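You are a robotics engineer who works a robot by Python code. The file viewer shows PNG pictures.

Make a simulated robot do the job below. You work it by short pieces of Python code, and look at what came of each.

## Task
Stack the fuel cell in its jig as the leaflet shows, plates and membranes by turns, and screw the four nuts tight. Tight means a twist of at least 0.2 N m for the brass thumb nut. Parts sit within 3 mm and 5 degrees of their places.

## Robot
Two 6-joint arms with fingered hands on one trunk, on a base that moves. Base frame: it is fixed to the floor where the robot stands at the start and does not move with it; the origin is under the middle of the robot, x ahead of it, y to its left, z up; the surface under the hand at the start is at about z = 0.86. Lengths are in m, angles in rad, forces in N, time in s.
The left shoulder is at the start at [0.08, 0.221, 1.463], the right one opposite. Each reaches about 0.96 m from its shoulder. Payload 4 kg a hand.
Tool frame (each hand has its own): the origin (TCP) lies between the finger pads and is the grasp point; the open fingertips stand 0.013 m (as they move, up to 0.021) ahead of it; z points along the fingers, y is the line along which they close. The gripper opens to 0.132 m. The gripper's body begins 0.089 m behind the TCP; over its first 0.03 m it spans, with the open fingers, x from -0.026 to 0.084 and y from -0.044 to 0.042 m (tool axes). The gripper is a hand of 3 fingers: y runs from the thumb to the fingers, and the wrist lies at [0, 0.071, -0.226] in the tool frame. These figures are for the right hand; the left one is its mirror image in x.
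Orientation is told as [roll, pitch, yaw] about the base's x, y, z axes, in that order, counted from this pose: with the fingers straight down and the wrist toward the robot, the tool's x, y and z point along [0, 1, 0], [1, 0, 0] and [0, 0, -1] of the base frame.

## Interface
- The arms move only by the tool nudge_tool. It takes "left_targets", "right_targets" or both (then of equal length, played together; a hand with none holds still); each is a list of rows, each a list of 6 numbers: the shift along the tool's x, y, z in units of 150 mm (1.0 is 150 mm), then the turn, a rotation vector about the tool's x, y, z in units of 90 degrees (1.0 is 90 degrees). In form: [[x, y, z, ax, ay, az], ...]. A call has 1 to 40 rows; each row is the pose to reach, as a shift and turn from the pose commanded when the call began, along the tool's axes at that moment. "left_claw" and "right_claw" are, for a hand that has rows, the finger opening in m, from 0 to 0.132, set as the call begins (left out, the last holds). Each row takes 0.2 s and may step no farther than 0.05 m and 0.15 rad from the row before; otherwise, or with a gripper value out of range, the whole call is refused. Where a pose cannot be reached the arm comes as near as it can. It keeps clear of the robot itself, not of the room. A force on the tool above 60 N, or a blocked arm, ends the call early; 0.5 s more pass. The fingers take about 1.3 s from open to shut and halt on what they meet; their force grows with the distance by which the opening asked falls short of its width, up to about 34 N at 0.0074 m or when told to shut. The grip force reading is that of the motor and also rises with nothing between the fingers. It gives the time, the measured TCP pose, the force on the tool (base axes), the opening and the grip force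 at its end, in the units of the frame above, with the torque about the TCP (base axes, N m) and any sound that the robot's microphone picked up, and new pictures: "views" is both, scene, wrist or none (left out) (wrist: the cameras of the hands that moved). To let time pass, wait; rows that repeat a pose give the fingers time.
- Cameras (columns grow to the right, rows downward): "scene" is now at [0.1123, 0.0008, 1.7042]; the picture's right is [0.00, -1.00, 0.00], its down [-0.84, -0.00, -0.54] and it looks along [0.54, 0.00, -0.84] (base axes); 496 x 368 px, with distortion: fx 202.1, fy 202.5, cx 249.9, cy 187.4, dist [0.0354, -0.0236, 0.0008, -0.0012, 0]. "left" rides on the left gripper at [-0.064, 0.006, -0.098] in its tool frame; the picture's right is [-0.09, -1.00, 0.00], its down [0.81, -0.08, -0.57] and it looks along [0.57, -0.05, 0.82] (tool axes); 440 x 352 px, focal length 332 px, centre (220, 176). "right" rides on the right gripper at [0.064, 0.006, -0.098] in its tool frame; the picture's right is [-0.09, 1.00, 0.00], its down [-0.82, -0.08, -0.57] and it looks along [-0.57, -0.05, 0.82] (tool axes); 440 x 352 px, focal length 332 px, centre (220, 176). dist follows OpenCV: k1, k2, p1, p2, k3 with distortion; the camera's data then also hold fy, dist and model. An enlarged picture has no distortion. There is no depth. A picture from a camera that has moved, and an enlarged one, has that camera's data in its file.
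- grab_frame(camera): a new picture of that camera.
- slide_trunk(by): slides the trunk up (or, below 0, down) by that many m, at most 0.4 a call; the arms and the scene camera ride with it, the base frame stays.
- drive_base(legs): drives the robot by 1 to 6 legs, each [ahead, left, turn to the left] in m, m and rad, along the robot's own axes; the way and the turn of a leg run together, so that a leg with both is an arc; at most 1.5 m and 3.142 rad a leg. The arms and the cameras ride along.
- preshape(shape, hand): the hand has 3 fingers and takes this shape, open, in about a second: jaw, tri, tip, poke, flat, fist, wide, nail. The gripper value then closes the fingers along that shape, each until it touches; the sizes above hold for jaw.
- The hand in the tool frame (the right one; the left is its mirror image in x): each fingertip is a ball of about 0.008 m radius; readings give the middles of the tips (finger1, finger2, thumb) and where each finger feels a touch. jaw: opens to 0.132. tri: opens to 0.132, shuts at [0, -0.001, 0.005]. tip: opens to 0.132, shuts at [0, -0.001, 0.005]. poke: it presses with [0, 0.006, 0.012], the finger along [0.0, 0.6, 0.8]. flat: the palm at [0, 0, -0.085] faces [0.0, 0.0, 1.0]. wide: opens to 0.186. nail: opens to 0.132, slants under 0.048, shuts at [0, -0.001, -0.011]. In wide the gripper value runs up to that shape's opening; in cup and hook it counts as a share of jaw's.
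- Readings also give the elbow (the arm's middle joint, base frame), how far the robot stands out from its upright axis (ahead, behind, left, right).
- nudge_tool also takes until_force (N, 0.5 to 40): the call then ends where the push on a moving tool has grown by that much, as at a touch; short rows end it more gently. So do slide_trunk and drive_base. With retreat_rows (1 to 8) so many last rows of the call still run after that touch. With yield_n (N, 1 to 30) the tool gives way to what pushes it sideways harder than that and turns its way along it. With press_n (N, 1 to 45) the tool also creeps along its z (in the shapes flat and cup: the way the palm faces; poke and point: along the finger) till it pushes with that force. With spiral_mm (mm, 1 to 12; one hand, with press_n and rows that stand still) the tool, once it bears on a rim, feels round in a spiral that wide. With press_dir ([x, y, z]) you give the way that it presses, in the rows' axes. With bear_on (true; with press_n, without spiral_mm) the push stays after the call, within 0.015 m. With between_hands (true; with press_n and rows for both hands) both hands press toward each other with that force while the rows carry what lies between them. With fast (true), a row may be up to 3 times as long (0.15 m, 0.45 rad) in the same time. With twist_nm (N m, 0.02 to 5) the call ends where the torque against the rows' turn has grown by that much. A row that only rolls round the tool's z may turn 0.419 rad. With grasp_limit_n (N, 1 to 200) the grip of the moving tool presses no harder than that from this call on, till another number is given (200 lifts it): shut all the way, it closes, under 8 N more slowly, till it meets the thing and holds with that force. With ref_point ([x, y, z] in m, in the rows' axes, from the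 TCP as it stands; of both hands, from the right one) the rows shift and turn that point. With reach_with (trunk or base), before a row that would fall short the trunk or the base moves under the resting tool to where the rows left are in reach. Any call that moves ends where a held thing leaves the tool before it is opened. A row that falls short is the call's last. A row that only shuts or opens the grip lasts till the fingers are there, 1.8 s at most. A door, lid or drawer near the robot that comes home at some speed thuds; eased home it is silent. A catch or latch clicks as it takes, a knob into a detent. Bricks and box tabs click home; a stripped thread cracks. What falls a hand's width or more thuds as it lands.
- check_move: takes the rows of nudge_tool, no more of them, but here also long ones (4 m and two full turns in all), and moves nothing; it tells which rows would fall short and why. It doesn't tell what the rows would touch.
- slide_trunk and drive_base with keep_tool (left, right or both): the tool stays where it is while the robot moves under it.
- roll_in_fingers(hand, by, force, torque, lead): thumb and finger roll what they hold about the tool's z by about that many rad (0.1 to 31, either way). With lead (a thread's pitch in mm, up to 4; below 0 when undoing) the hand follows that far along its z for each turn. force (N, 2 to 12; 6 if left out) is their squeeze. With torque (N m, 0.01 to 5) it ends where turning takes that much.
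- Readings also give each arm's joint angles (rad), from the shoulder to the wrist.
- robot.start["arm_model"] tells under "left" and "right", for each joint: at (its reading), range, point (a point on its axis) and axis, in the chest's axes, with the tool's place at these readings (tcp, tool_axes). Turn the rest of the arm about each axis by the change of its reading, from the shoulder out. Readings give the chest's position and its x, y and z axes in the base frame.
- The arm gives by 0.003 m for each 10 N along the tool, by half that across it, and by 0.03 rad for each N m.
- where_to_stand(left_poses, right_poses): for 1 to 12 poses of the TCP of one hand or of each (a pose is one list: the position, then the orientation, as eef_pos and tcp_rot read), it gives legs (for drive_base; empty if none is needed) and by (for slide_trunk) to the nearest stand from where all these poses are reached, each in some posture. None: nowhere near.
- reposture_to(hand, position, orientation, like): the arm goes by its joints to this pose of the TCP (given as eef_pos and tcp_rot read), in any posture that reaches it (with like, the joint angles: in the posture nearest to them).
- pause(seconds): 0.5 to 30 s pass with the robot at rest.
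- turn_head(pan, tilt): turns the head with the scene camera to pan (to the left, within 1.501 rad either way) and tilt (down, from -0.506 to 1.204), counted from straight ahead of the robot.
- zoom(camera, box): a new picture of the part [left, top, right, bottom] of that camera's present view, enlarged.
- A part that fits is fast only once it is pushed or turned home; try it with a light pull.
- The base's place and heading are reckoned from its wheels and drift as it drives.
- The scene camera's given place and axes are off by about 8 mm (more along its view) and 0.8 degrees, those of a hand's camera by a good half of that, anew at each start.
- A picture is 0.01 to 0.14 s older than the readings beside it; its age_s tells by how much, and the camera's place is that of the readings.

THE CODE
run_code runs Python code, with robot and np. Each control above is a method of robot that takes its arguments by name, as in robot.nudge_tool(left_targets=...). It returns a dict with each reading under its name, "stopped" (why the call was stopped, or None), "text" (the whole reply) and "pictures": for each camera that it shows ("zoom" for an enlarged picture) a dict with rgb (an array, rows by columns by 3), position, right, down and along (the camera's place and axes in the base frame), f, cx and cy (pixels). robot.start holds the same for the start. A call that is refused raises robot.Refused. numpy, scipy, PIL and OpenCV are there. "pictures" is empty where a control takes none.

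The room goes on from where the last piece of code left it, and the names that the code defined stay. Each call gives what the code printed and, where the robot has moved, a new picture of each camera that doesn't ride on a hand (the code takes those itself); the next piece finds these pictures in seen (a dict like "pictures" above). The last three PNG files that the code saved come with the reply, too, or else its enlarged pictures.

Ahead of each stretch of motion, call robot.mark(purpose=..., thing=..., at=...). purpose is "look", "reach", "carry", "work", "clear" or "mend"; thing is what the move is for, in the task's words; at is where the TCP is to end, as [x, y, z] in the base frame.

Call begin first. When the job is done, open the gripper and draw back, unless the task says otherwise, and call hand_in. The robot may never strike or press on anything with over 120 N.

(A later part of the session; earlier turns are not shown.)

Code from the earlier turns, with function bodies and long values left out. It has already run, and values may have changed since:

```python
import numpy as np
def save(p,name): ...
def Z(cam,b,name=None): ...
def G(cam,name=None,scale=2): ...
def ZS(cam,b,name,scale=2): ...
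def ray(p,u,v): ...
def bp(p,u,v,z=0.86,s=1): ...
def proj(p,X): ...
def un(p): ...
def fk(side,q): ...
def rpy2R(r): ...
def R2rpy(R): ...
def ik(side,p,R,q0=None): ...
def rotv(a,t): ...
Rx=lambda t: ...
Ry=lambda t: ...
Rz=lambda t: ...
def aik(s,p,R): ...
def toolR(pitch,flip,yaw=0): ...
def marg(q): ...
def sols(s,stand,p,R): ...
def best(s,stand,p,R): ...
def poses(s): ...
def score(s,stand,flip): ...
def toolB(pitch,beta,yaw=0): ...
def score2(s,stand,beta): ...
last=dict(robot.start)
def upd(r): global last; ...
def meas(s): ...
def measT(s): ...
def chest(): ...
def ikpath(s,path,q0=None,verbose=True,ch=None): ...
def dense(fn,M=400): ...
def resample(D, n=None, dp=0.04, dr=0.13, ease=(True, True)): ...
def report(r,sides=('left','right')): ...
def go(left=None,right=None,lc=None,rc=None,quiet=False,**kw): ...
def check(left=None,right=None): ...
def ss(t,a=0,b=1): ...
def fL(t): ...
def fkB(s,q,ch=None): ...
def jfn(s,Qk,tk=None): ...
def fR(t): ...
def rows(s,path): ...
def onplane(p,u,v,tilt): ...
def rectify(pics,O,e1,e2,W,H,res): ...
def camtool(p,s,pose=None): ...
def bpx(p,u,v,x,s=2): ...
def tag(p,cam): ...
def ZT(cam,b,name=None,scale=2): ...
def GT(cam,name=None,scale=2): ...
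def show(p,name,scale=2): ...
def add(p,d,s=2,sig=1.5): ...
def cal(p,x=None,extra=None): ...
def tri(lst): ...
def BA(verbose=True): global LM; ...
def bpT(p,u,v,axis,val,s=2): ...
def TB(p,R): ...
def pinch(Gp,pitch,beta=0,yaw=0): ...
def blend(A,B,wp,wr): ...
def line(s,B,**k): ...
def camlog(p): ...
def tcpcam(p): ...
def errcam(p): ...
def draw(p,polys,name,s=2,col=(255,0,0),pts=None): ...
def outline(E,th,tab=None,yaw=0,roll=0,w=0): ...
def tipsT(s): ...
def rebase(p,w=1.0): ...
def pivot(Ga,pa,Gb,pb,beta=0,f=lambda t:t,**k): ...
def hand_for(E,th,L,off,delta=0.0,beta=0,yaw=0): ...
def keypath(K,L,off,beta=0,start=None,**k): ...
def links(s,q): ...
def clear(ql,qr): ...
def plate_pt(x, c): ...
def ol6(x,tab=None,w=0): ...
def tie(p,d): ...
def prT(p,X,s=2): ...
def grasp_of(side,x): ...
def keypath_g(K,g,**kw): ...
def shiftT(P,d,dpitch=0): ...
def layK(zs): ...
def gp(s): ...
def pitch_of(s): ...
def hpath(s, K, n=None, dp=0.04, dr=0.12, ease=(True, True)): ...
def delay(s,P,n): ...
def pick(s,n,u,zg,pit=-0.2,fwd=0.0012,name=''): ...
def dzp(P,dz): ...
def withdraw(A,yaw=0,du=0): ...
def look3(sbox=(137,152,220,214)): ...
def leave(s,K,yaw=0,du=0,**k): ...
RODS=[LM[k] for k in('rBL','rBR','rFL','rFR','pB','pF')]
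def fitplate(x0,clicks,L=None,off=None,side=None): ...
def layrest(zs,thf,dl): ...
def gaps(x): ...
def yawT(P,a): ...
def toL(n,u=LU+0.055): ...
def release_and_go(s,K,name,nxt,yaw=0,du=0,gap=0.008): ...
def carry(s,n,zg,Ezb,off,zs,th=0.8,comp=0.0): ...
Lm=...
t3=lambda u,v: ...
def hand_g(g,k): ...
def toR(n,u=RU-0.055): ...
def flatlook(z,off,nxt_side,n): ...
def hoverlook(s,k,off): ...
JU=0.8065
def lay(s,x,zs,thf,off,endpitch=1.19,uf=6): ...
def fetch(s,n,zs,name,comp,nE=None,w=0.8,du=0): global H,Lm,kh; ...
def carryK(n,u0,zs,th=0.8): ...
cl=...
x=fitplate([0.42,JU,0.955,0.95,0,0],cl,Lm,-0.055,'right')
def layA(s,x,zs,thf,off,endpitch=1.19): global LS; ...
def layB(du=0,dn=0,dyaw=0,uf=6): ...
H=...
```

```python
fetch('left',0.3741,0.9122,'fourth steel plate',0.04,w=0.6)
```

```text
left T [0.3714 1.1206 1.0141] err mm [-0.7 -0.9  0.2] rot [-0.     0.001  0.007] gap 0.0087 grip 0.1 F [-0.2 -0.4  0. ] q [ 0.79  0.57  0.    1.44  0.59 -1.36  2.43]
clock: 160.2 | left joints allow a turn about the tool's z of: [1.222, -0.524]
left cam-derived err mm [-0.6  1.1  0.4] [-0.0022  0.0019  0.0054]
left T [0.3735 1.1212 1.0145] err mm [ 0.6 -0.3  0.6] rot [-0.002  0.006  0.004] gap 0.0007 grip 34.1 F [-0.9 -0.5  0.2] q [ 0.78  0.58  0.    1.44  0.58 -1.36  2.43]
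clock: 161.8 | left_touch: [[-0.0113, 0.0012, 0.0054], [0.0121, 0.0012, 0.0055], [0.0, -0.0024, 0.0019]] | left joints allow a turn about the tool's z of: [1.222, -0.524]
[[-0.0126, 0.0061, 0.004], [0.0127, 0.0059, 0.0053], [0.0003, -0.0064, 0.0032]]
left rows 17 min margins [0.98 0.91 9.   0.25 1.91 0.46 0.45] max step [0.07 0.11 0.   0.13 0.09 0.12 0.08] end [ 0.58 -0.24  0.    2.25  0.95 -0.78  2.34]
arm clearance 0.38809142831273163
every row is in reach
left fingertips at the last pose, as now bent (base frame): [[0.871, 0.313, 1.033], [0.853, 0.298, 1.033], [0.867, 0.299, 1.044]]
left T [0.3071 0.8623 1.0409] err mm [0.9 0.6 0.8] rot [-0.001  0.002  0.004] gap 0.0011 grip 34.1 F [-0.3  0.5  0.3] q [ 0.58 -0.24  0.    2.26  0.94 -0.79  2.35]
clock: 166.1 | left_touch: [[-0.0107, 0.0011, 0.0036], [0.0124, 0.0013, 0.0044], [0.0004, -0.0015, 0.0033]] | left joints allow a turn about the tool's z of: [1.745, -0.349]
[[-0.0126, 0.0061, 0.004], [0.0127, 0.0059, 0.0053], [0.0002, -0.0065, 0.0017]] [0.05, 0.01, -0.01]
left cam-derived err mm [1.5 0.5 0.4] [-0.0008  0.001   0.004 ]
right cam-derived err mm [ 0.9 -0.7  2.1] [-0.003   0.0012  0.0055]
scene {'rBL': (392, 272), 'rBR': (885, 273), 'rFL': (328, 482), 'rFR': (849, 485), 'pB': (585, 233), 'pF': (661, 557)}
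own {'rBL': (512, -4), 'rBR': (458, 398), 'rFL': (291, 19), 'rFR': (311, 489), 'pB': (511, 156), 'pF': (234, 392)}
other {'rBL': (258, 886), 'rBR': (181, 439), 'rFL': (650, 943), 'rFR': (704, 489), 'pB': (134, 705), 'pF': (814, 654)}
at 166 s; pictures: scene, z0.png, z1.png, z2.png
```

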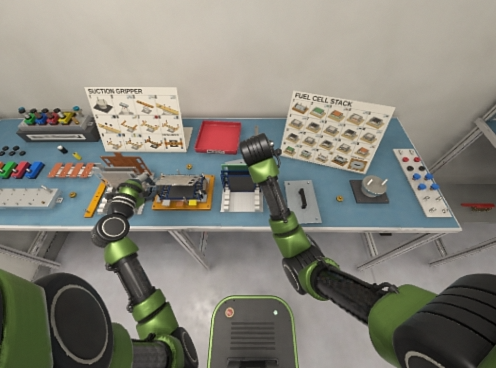

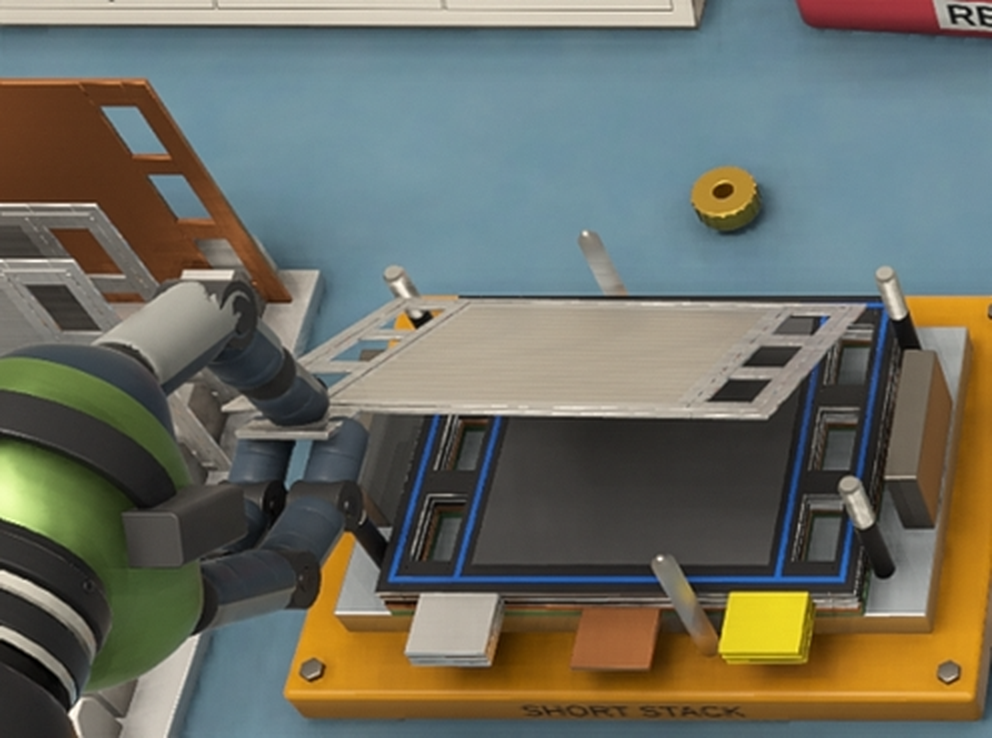

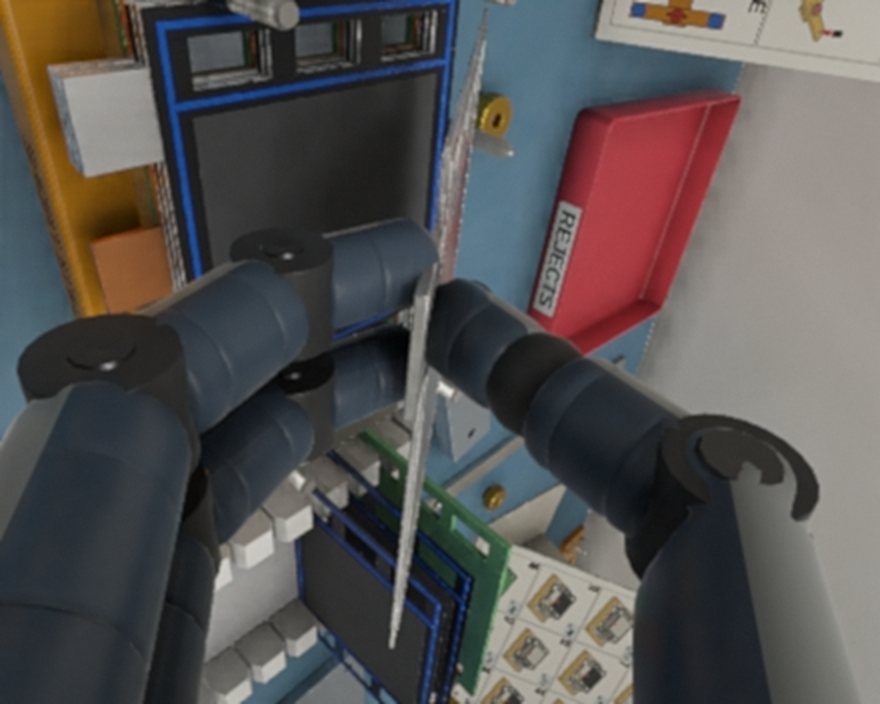

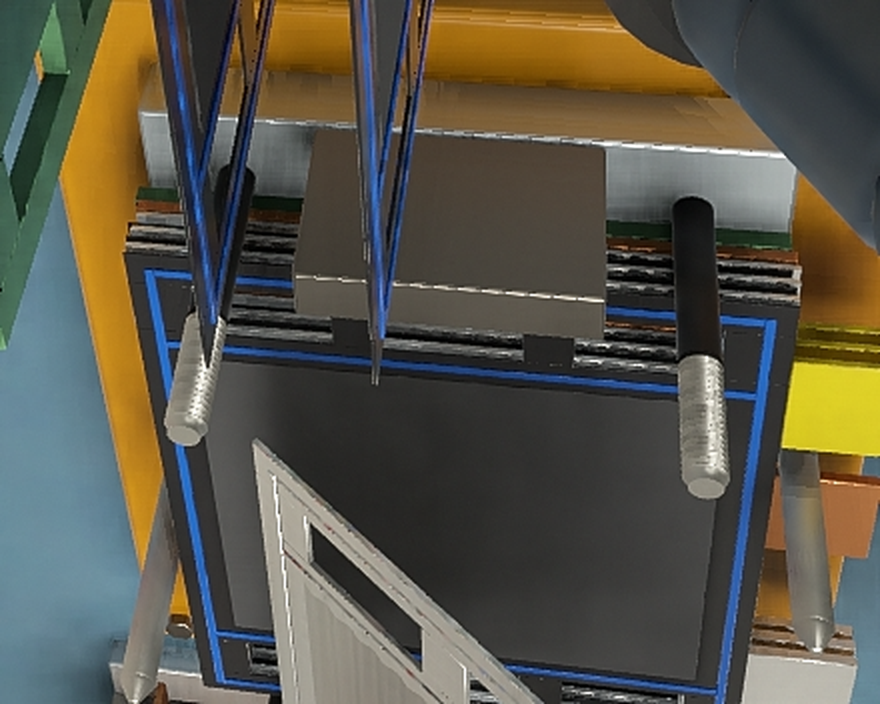

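```python
tie(H['s'],dict(rBR=(886,274),rFR=(850,485),rBL=(393,273),pB=(587,235),pF=(662,559)))
tie(H['o'],dict(rBR=(184,437),rFR=(706,488),pF=(818,652)))
tie(H['l'],dict(rFL=(287,15),pB=(511,152)))
cl=[(H['s'],(0,-.085,0),(867,305)),(H['s'],(0,.085,0),(395,298)),(H['s'],(0,-.085,.13),(767,418)),(H['s'],(0,.085,.13),(222,409)),(H['s'],(0,.041,.154),(328,436)),(H['s'],(0,.069,.154),(237,434)),(H['l'],(0,.085,0),(486,10)),(H['l'],(0,-.085,.13),(391,650)),(H['o'],(0,-.085,0),(255,438))]
x=fitplate([0.42,JU,0.95,0.9,0,0],cl,Lm,0.055,'left')
if abs(x[1]-JU)<0.009 and abs(x[3]-0.9)<0.12: H=layA('left',x,0.9122,1.40,0.055)
```

```text
scene landmark offsets [[1.2, 1.2], [1.0, 0.2], [0.8, 0.5], [1.5, 1.7], [1.4, 1.5]]
right landmark offsets [[2.7, -1.8], [2.2, -1.0], [4.0, -1.5]]
left landmark offsets [[-4.2, -3.8], [-0.1, -4.2]]
fit E [0.4223 0.807  0.9506] th,yaw,roll [ 0.9008 -0.0066  0.0146] res [ 1.5  1.7  3.1  0.3  2.5  0.8  0.  -0.1  1.   0.  -0.9  0.3  0.7 -1.6  1.7 -4.2  0.5  4.2]
 side offsets mm: rear edge 0.5, front edge 0.0
 grip [-0.0028  0.055   0.1418] rel rot (plate axes) [-0.045  0.101  0.017]
left rows 15 min margins [1.24 0.84 9.   0.33 0.67 1.2  0.68] max step [0.01 0.01 0.   0.06 0.14 0.05 0.15] end [ 0.63 -0.31  0.    1.73  2.2  -0.81  1.04]
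every row is in reach
left fingertips at the last pose, as now bent (base frame): [[0.874, 0.309, 0.928], [0.855, 0.294, 0.928], [0.866, 0.3, 0.94]]
left T [0.3224 0.8616 0.9802] err mm [ 1.1 -0.1  1.4] rot [-0.001  0.     0.002] gap 0.0011 grip 34.2 F [ 0.   0.  -0.3] q [ 0.58 -0.29  0.    2.02  1.5  -0.61  1.75]
clock: 168.2 | left_touch: [[-0.0116, 0.001, 0.0023], [0.0116, 0.0012, 0.004], [0.0003, -0.0013, 0.0026]] | left joints allow a turn about the tool's z of: [5.411, -0.349]
left cam-derived err mm [ 0.9  0.3 -0. ] [-0.0033  0.      0.0008]
right cam-derived err mm [ 0.9 -0.8  2. ] [-0.003   0.0013  0.0054]
[(899.8, 276.1), (456.1, 274.4), (311.9, 442.1), (359.4, 442.3), (329.5, 478.6), (414.9, 479.0), (442.6, 442.7), (817.9, 444.5), (899.8, 276.1)]
{'rBL': (392.7, 248.9), 'rBR': (884.6, 249.2), 'rFL': (329.0, 458.3), 'rFR': (848.8, 460.9), 'pB': (585.7, 209.8), 'pF': (660.7, 533.4)}
at 168 s; pictures: scene, z0.png, z1.png, z2.png
```

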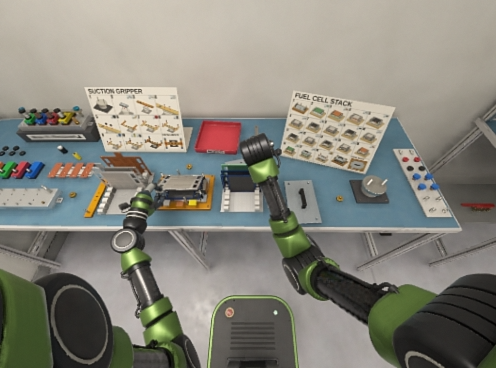

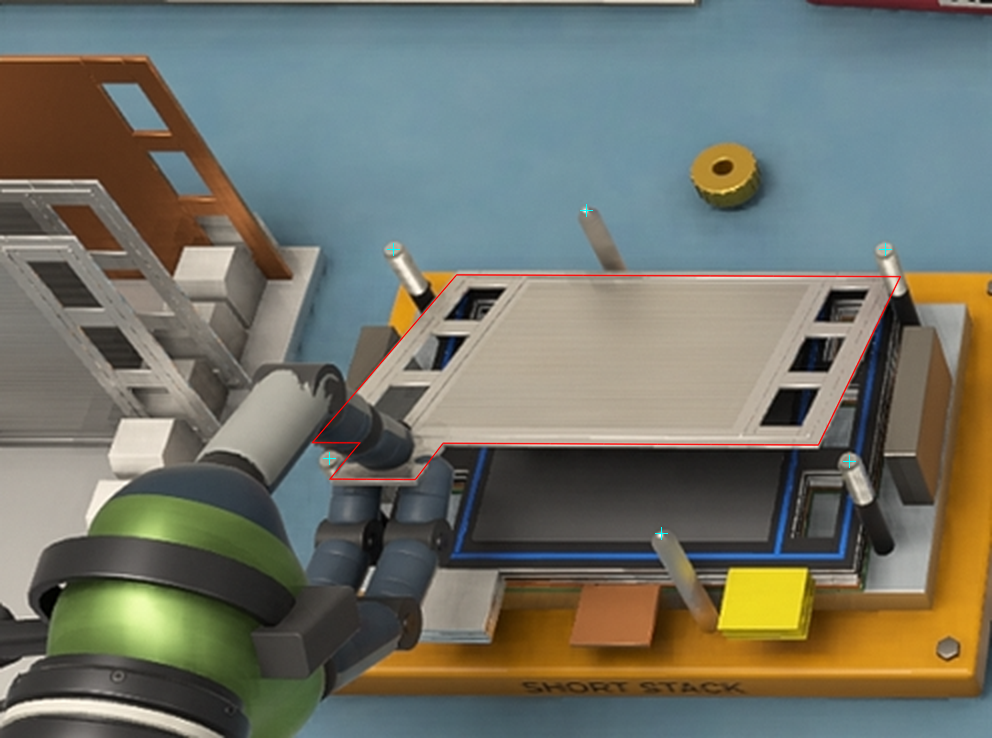

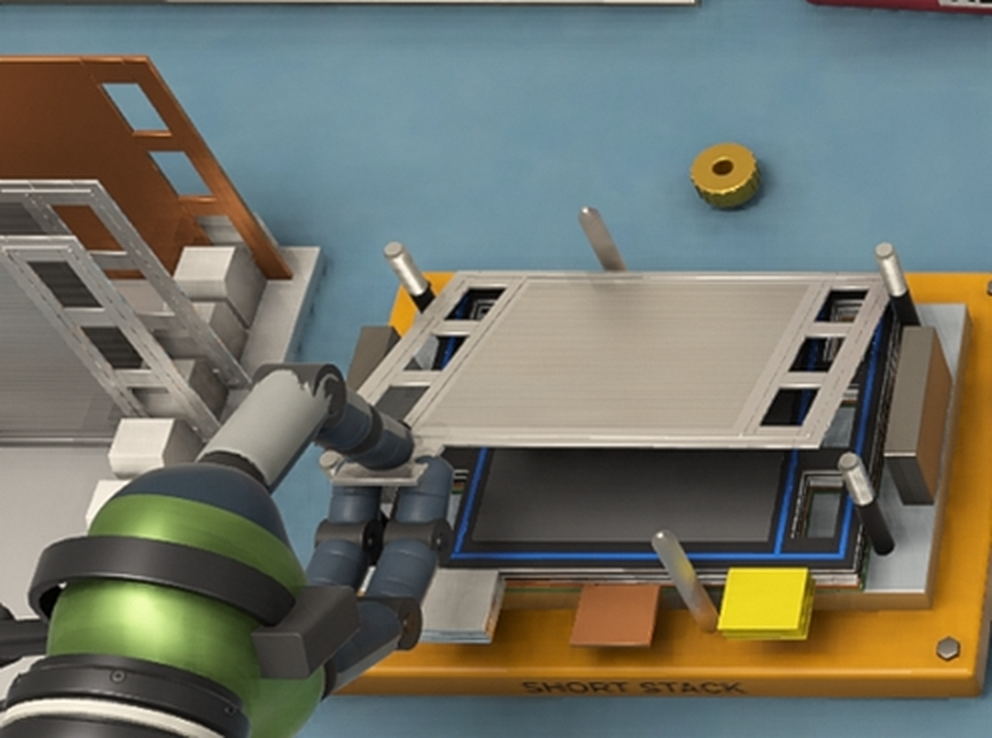

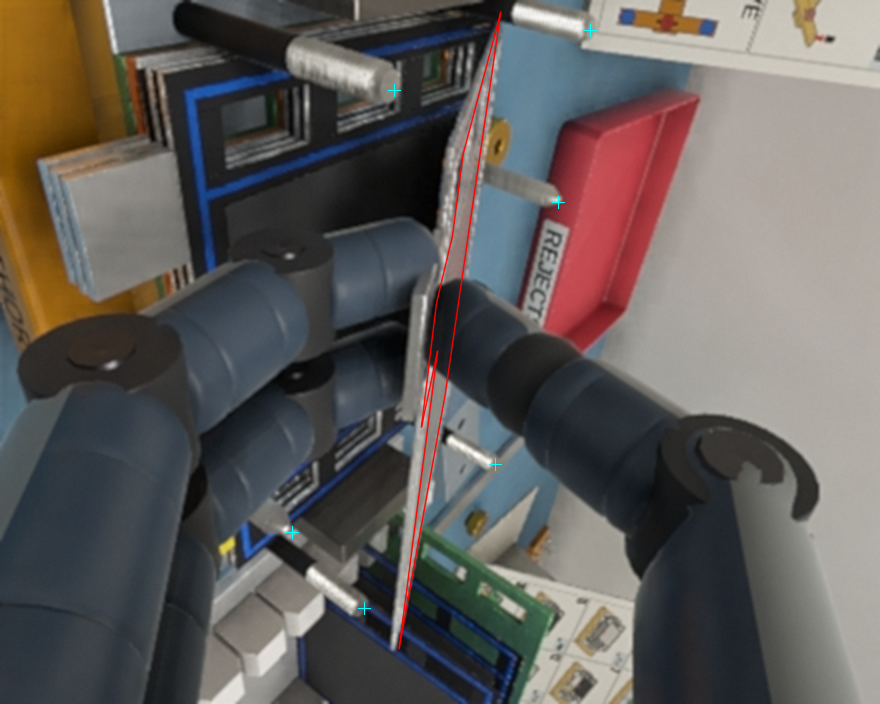

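```python
H=layB(du=0.0003,dn=-0.0002)
```

```text
left T [0.3096 0.862  0.9364] err mm [ 1.7 -0.   1.6] rot [-0.002  0.004  0.001] gap 0.0012 grip 33.9 F [ 1.  -0.5 -0.4] q [ 0.63 -0.32  0.    1.75  2.18 -0.8   1.06]
clock: 170.5 | left_touch: [[-0.0109, 0.0013, 0.0027], [0.0122, 0.0023, 0.0046], [0.0005, -0.0005, 0.0028]] | left joints allow a turn about the tool's z of: [5.061, -0.698]
[[-0.0126, 0.0061, 0.004], [0.0127, 0.0059, 0.0053], [0.0002, -0.0065, 0.0017]] [-0.01, -0.04, 0.03]
left cam-derived err mm [2.7 0.1 1.4] [-0.0029  0.0046  0.0026]
right cam-derived err mm [ 0.9 -0.7  2. ] [-0.0029  0.0013  0.0054]
at 171 s; pictures: scene, z0.png, z1.png
```

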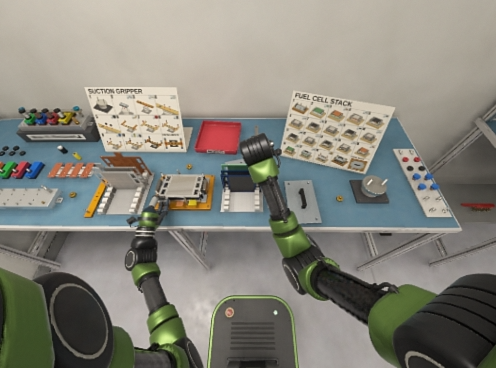

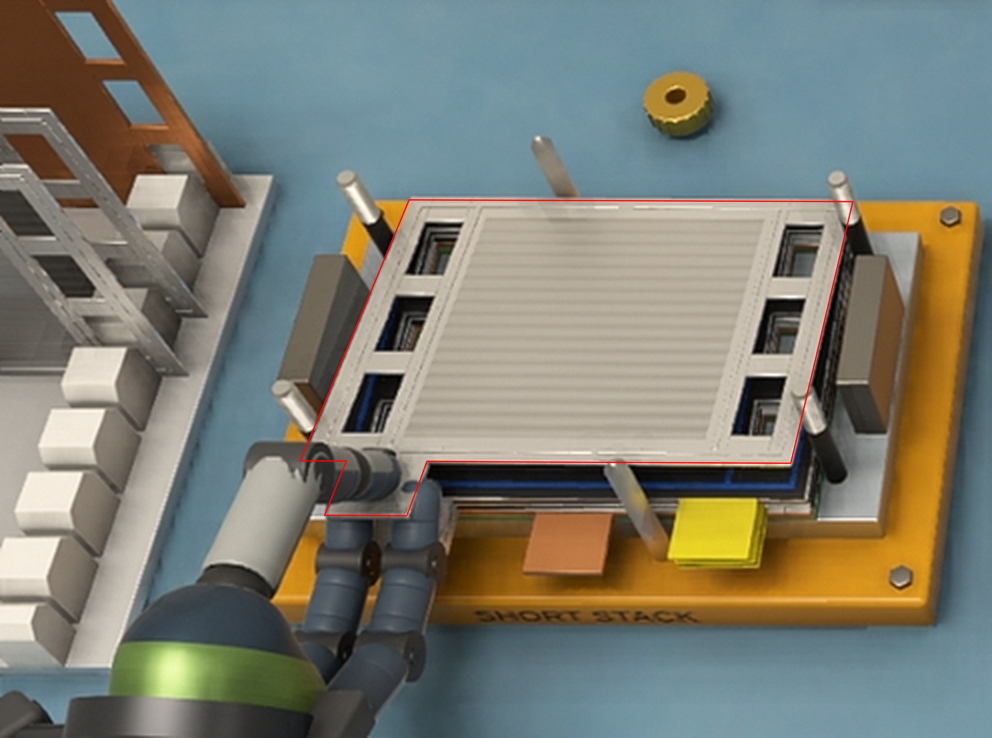

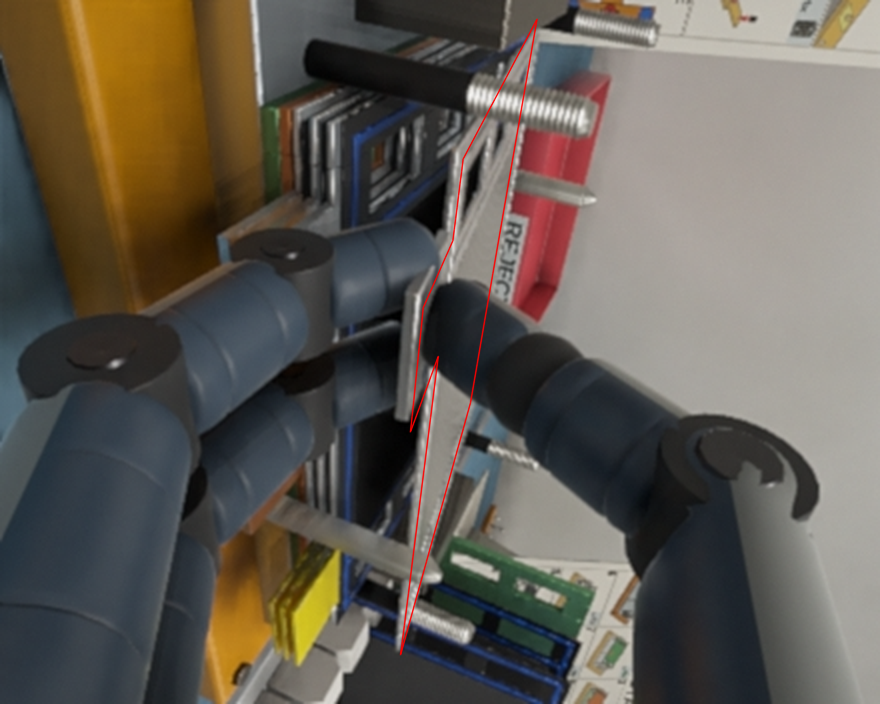

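```python
if release_and_go('left',toL(0.4035),'fourth steel plate','fifth steel plate'):
    H=flatlook(0.9132,0.055,'right',0.3895)
```

```text
left rows 17 min margins [0.86 0.78 9.   0.48 0.67 0.65 0.51] max step [0.1  0.14 0.   0.18 0.21 0.08 0.24] end [ 0.75  0.67  0.    1.35  0.57 -1.34  2.46]
every row is in reach
left fingertips at the last pose, as now bent (base frame): [[1.13, 0.407, 1.038], [1.111, 0.392, 1.037], [1.128, 0.391, 1.042]]
left T [0.3093 0.8614 0.9364] err mm [ 1.4 -0.6  1.6] rot [-0.003 -0.003  0.   ] gap 0.007 grip 0.0 F [ 1.  -0.4  1.3] q [ 0.63 -0.32  0.    1.75  2.19 -0.8   1.04]
clock: 171.5 | left_mean force: [0.06, 0.15, 0.09] | left_touch: [[-0.0116, 0.0188, 0.0004], -, -] | right_mean force: [-0.2, -0.11, 0.1] | left joints allow a turn about the tool's z of: [5.061, -0.698]
left T [0.4018 1.1222 1.0419] err mm [ 0.8  0.7 -0.5] rot [-0.004  0.002  0.001] gap 0.0076 grip 0.1 F [ 0.4 -0.2  0.3] q [ 0.75  0.66  0.    1.38  0.57 -1.37  2.47]
clock: 175.3 | left joints allow a turn about the tool's z of: [1.396, -0.524]
left cam-derived err mm [2.  0.7 0.3] [-0.0035  0.0042  0.0031]
right cam-derived err mm [ 0.9 -0.3  2.1] [-0.0032  0.001   0.0055]
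at 175 s; pictures: scene, z0.png, z1.png, z2.png
```

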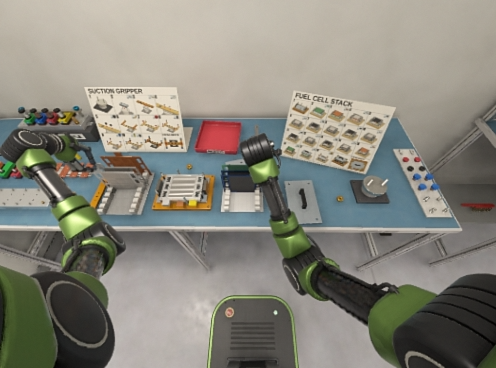

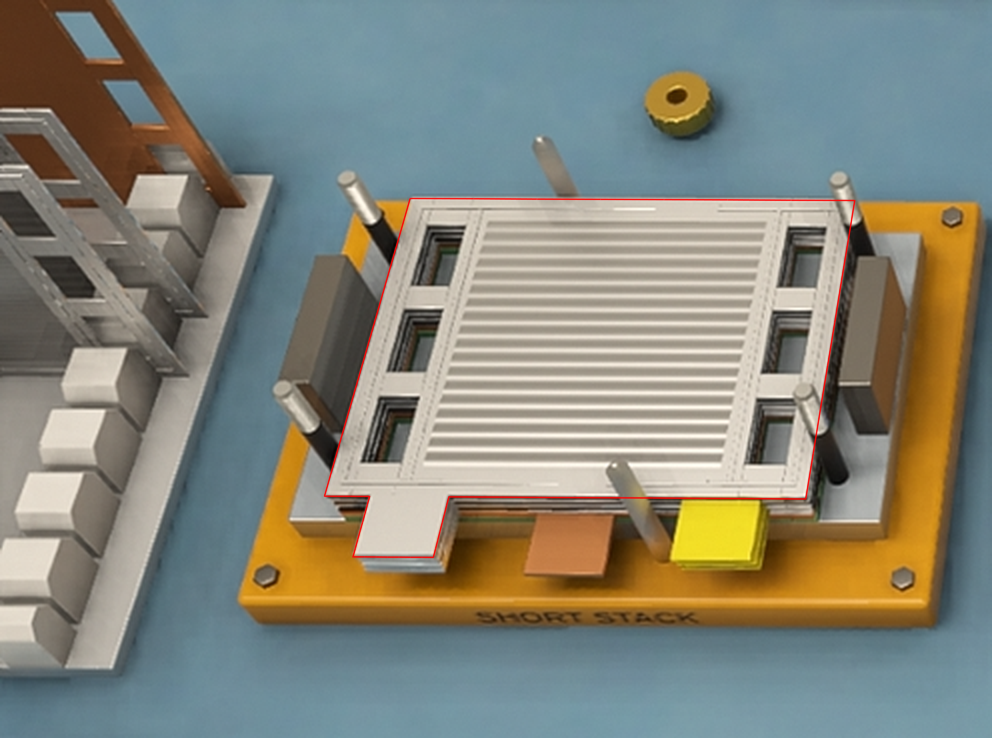

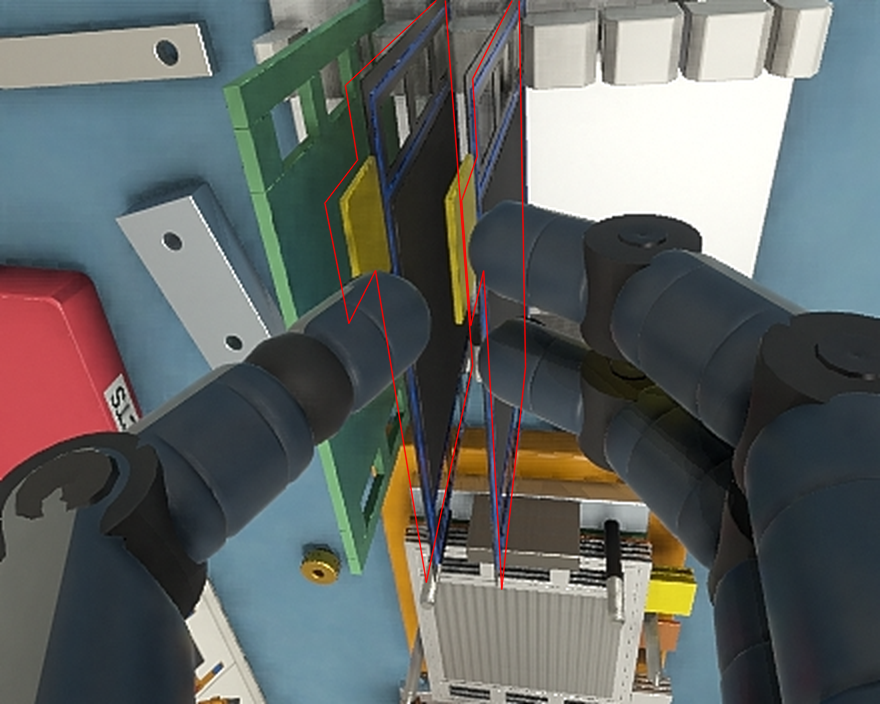

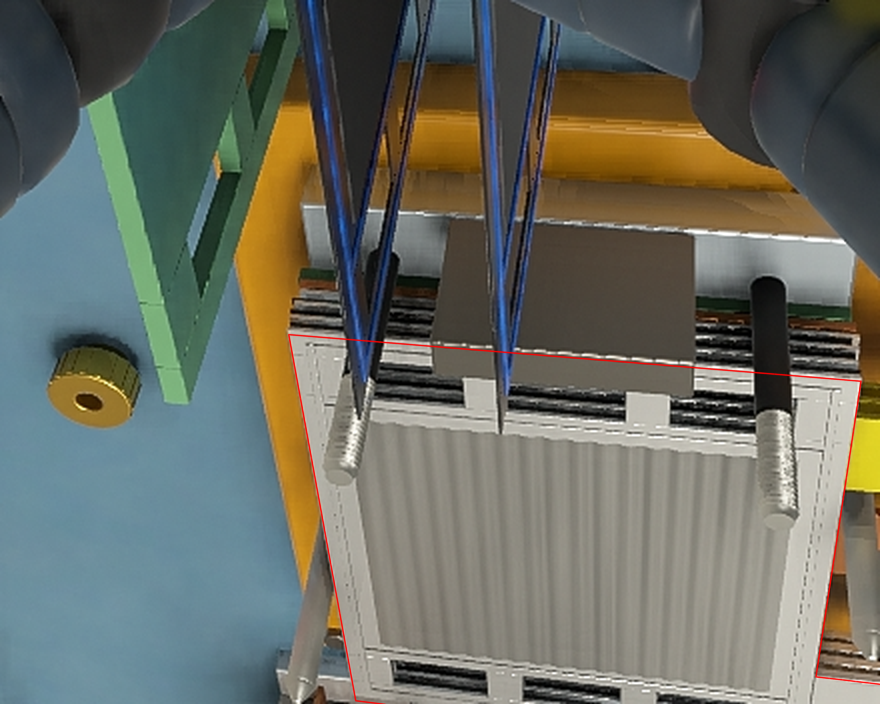

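```python
a=[bpT(H['r'],u,v,2,1.022) for u,v in[(449,200),(459,322)]];print(a)
nn=np.mean([p[0] for p in a]);assert abs(nn-0.390)<0.004
fetch('right',nn,0.914,'fourth membrane',-0.012,nE=0.3895,w=1.0)
```

```text
[array([0.3918, 0.4769, 1.022 ]), array([0.3919, 0.5043, 1.022 ])]
right T [0.3885 0.4918 1.014 ] err mm [-1.3  0.8 -0.9] rot [ 0.005  0.002 -0.006] gap 0.0084 grip 0.1 F [0.  0.2 0. ] q [-0.48  0.32  0.    1.85 -0.37 -1.37 -2.73]
clock: 177.1 | right joints allow a turn about the tool's z of: [1.222, -0.175]
right cam-derived err mm [-1.1  0.7 -1.4] [ 0.0049  0.0016 -0.0043]
right T [0.3891 0.4919 1.0139] err mm [-1.4  0.9 -1. ] rot [ 0.005  0.006 -0.003] gap 0.0001 grip 34.1 F [-0.8  0.3  0.3] q [-0.47  0.33  0.    1.84 -0.36 -1.38 -2.74]
clock: 178.2 | right_touch: [[0.0104, 0.0012, 0.0056], [-0.0121, 0.0011, 0.0044], [0.0001, -0.0013, 0.0027]] | right joints allow a turn about the tool's z of: [1.222, -0.175]
[[0.0121, 0.0055, 0.0047], [-0.0121, 0.0056, 0.0037], [0.0006, -0.0058, 0.0033]]
right rows 17 min margins [0.74 1.42 9.   0.42 1.51 0.41 0.21] max step [0.09 0.05 0.   0.13 0.12 0.09 0.11] end [-1.13  0.4   0.    1.48 -1.36 -1.17 -1.93]
arm clearance 0.13980612585377675
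every row is in reach
right fingertips at the last pose, as now bent (base frame): [[0.764, 0.234, 1.033], [0.782, 0.25, 1.034], [0.778, 0.236, 1.043]]
right T [0.3001 0.7517 1.0401] err mm [-1.1  0.3 -1. ] rot [ 0.001 -0.002 -0.005] gap 0.0004 grip 33.5 F [ 0.   1.  -0.8] q [-1.13  0.4   0.    1.49 -1.35 -1.18 -1.94]
clock: 182.0 | right_touch: [[0.0106, 0.001, 0.0041], [-0.0123, 0.0023, 0.0044], [-0.0006, -0.0004, 0.0039]] | right joints allow a turn about the tool's z of: [1.396, -0.698]
[[0.0121, 0.0055, 0.0047], [-0.0115, 0.0067, 0.0048], [0.0004, -0.0057, 0.0013]] [-0.01, 0.01, 0.01]
left cam-derived err mm [1.1 0.5 0.9] [-0.0024  0.0019  0.0017]
right cam-derived err mm [-0.9  1.1  0.2] [ 0.0032 -0.0011 -0.0007]
scene {'rBL': (301, 272), 'rBR': (794, 273), 'rFL': (237, 482), 'rFR': (758, 485), 'pB': (494, 233), 'pF': (570, 557)}
own {'rBL': (414, 394), 'rBR': (348, -18), 'rFL': (562, 484), 'rFR': (570, -10), 'pB': (375, 261), 'pF': (652, 232)}
other {'rBL': (690, 435), 'rBR': (632, 888), 'rFL': (173, 489), 'rFR': (240, 945), 'pB': (775, 573), 'pF': (101, 793)}
at 182 s; pictures: scene, z0.png, z1.png, z2.png
```

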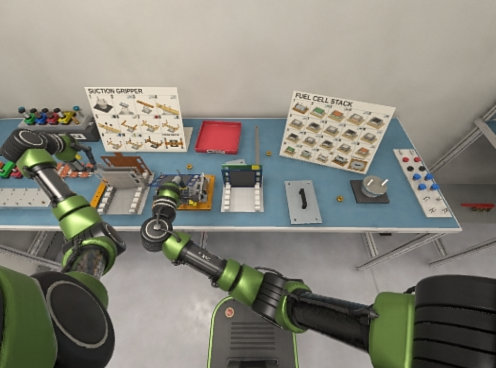

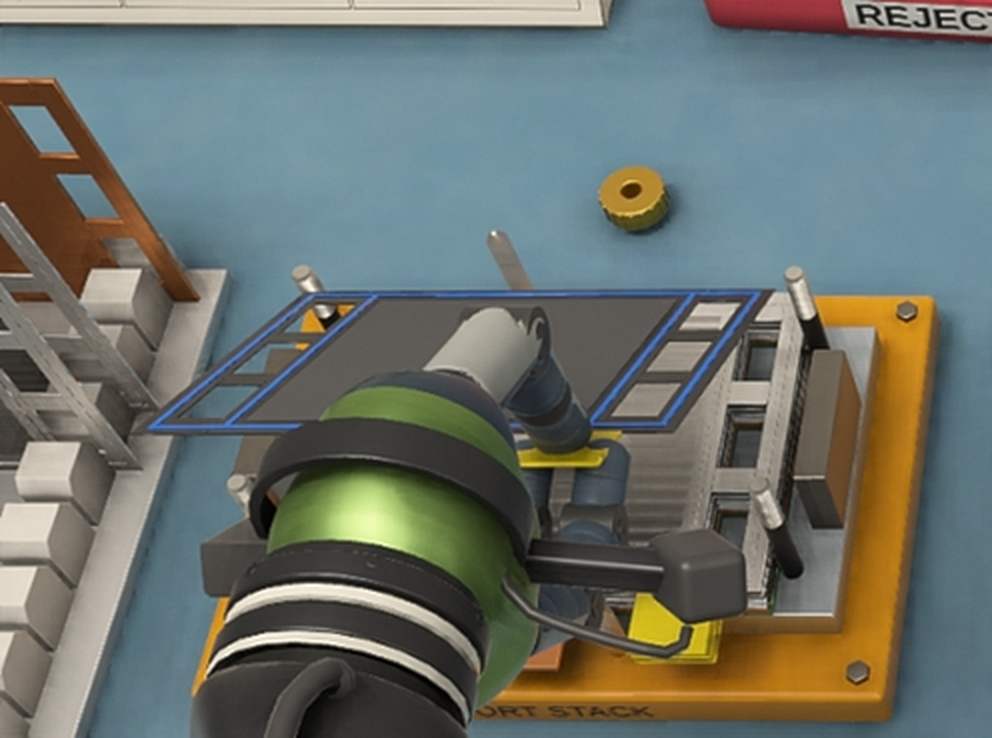

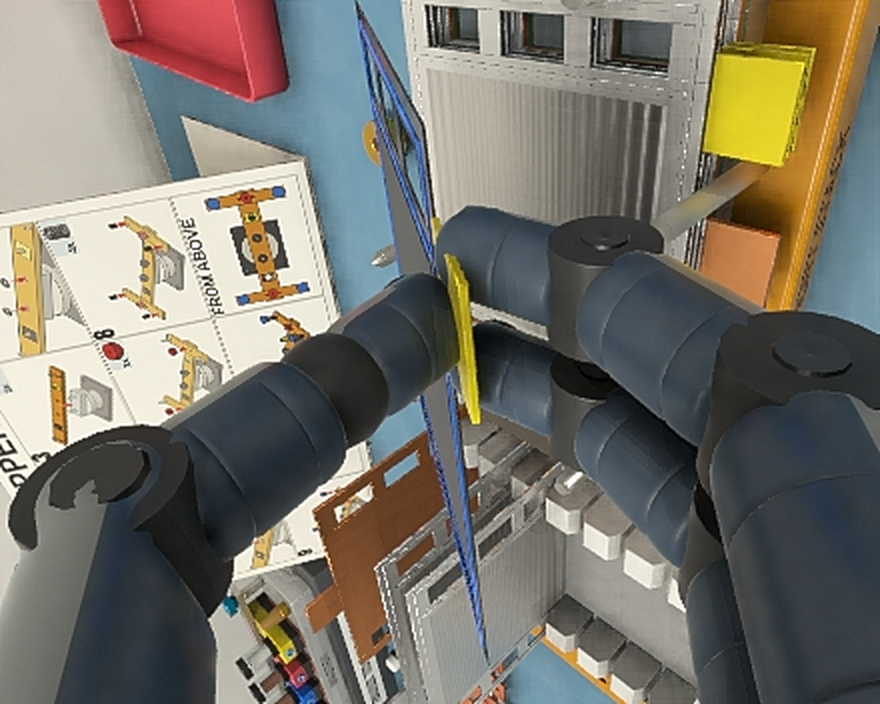

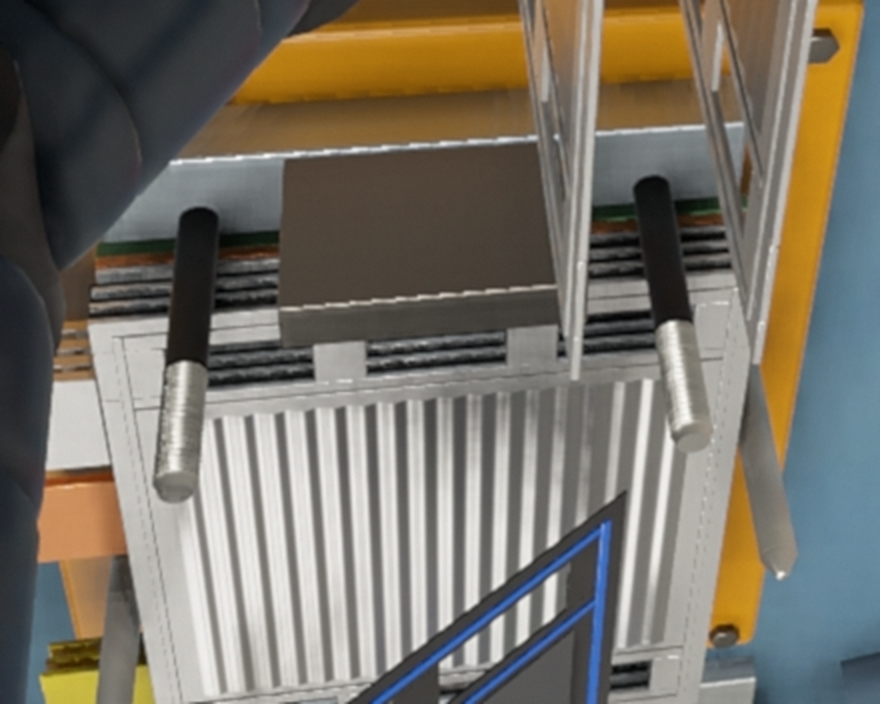

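```python
tie(H['s'],dict(rBR=(794,273),rFR=(758,484),rBL=(301,272),pB=(494,233),rFL=(237,482)))
tie(H['o'],dict(rBL=(692,440),rFL=(174,493),pB=(781,577)))
tie(H['r'],dict(pB=(372,262)))
cl=[(H['s'],(0,-.085,0),(776,289)),(H['s'],(0,.085,0),(302,291)),(H['s'],(0,-.085,.13),(675,432)),(H['s'],(0,.085,.13),(132,434)),(H['s'],(0,-.069,.154),(600,464)),(H['r'],(0,-.085,0),(356,-1)),(H['r'],(0,.085,.13),(488,664)),(H['r'],(0,-.041,.154),(477,421)),(H['o'],(0,.085,0),(626,490))]
x=fitplate([0.42,JU,0.958,0.98,0,0],cl,Lm,-0.055,'right')
if abs(x[1]-JU)<0.009 and abs(x[3]-0.92)<0.12: H=layA('right',x,0.914,1.39,-0.055)
```

```text
scene landmark offsets [[-0.0, 0.3], [-0.4, -0.9], [0.3, 0.1], [-0.2, 0.2], [-0.1, 0.1]]
left landmark offsets [[2.5, 5.3], [0.6, 3.8], [5.5, 4.4]]
right landmark offsets [[-3.2, 1.1]]
fit E [0.4213 0.8052 0.9583] th,yaw,roll [ 0.9825  0.     -0.0145] res [-0.6  0.7  2.   0.6 -0.7  1.  -3.6  0.4 -1.2  0.7 -1.2  1.4 -0.9 -2.2 -0.9 -6.2 -0.6  0.6]
 side offsets mm: rear edge -1.3, front edge -0.3
 grip [ 0.0012 -0.0549  0.1409] rel rot (plate axes) [ 0.021  0.182 -0.012]
right rows 16 min margins [0.72 1.53 9.   0.87 0.85 0.74 1.09] max step [0.02 0.01 0.   0.07 0.07 0.04 0.08] end [-1.15  0.42  0.    0.9  -2.01 -1.26 -1.16]
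every row is in reach
right fingertips at the last pose, as now bent (base frame): [[0.772, 0.225, 0.933], [0.79, 0.241, 0.933], [0.782, 0.232, 0.945]]
right T [0.3244 0.7533 0.983 ] err mm [ 0.3  1.7 -0.9] rot [0.001 0.001 0.003] gap 0.0003 grip 34.3 F [-0.4 -0.5  1.5] q [-1.11  0.39  0.    1.28 -1.55 -1.1  -1.64]
clock: 184.0 | right_touch: [[0.0113, 0.0014, 0.0044], [-0.0117, 0.0015, 0.0043], [-0.0006, -0.0001, 0.0031]] | right joints allow a turn about the tool's z of: [5.061, -0.873]
left cam-derived err mm [1.2 0.7 0.6] [-0.0026  0.0019  0.0017]
right cam-derived err mm [-0.4  2.1 -1. ] [ 0.0023  0.0015 -0.0005]
[(807.6, 273.1), (362.5, 270.9), (218.4, 438.8), (594.5, 440.9), (573.4, 477.3), (659.3, 477.8), (678.3, 441.3), (726.1, 441.6), (807.6, 273.1)]
{'rBL': (301.0, 248.1), 'rBR': (793.7, 249.0), 'rFL': (237.5, 457.9), 'rFR': (758.1, 460.9), 'pB': (494.2, 209.1), 'pF': (569.7, 533.3)}
at 184 s; pictures: scene, z0.png, z1.png, z2.png
```

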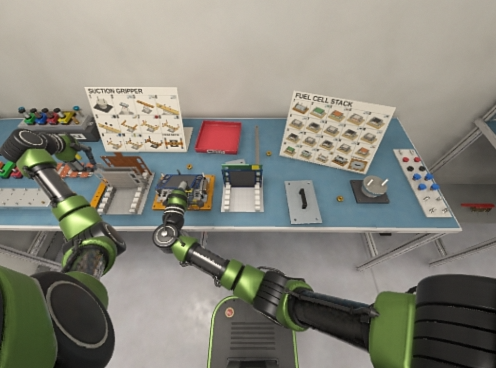

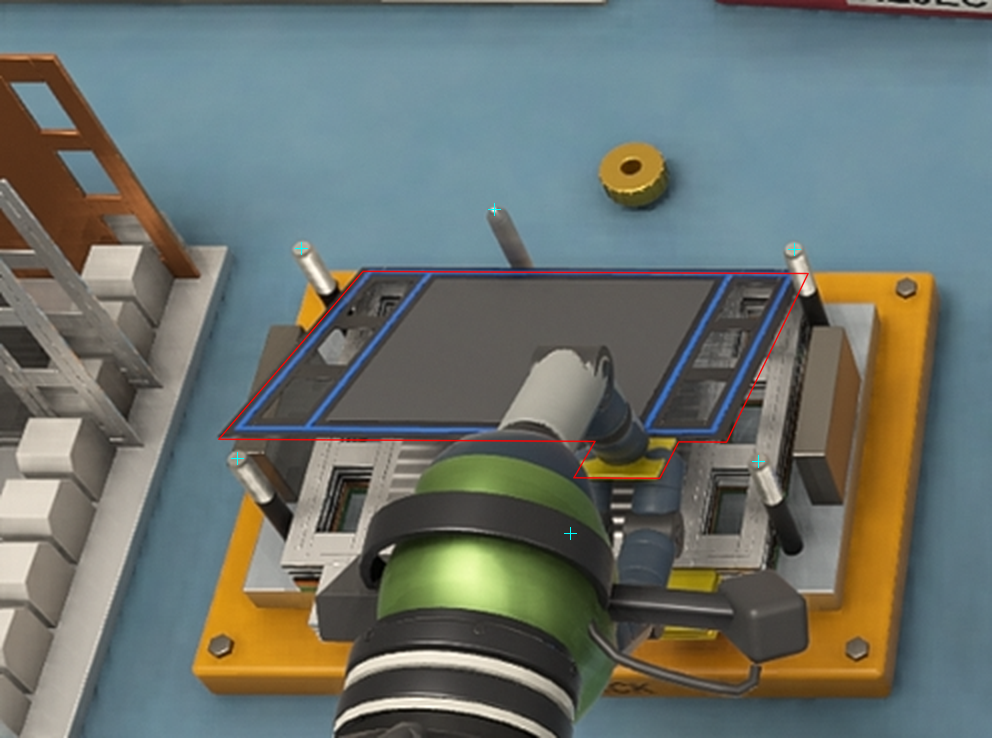

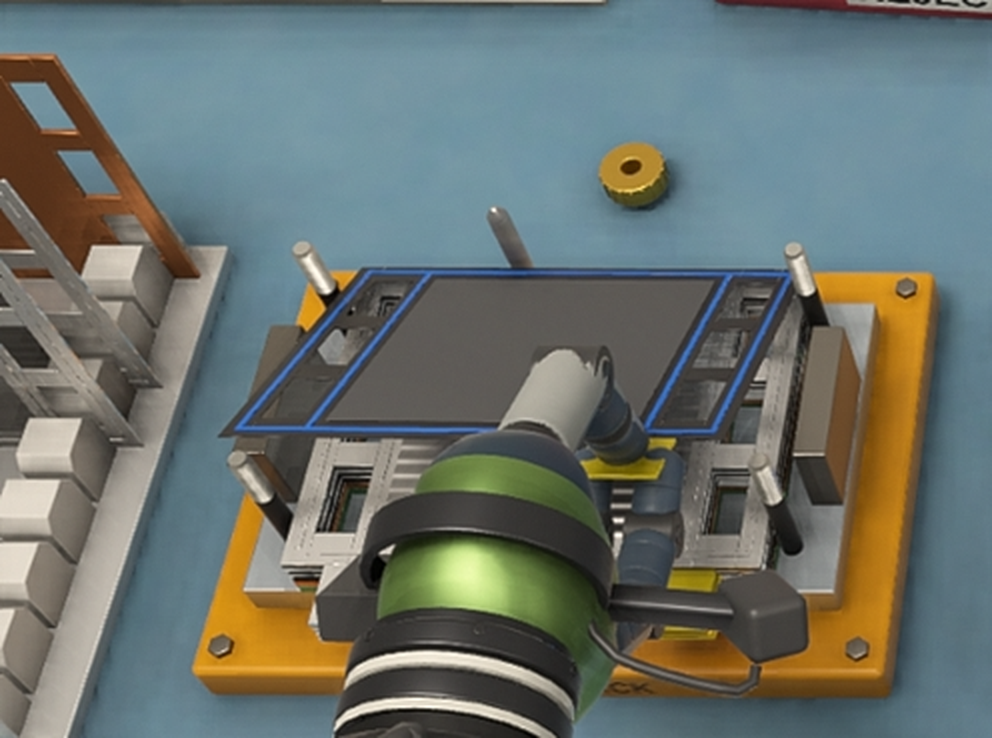

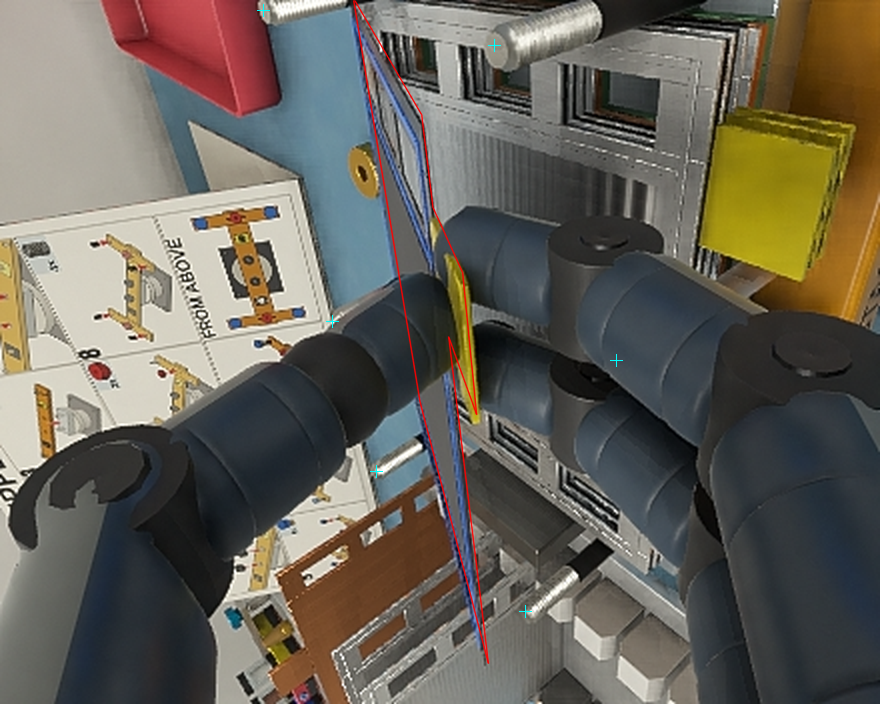

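```python
H=layB(du=-0.0001,dn=-0.0008)
```

```text
right T [0.308  0.7524 0.9416] err mm [-1.1  1.  -0.1] rot [ 0.003  0.002 -0.   ] gap 0.0003 grip 33.2 F [ 0.2 -1.3  0.2] q [-1.16  0.42  0.    0.91 -2.   -1.28 -1.17]
clock: 186.4 | right_touch: [[0.0111, 0.0013, 0.0042], [-0.0116, 0.0005, 0.0043], [-0.0005, 0.0002, 0.0022]] | right joints allow a turn about the tool's z of: [4.712, -1.047]
[[0.0121, 0.0055, 0.0047], [-0.0123, 0.0056, 0.0052], [-0.0001, -0.0062, 0.0018]] [-0.03, -0.02, 0.0]
left cam-derived err mm [1.2 0.5 0.8] [-0.0024  0.0017  0.0017]
right cam-derived err mm [-1.4  0.7 -0.8] [ 0.0035  0.0007 -0.0013]
at 186 s; pictures: scene, z0.png, z1.png
```

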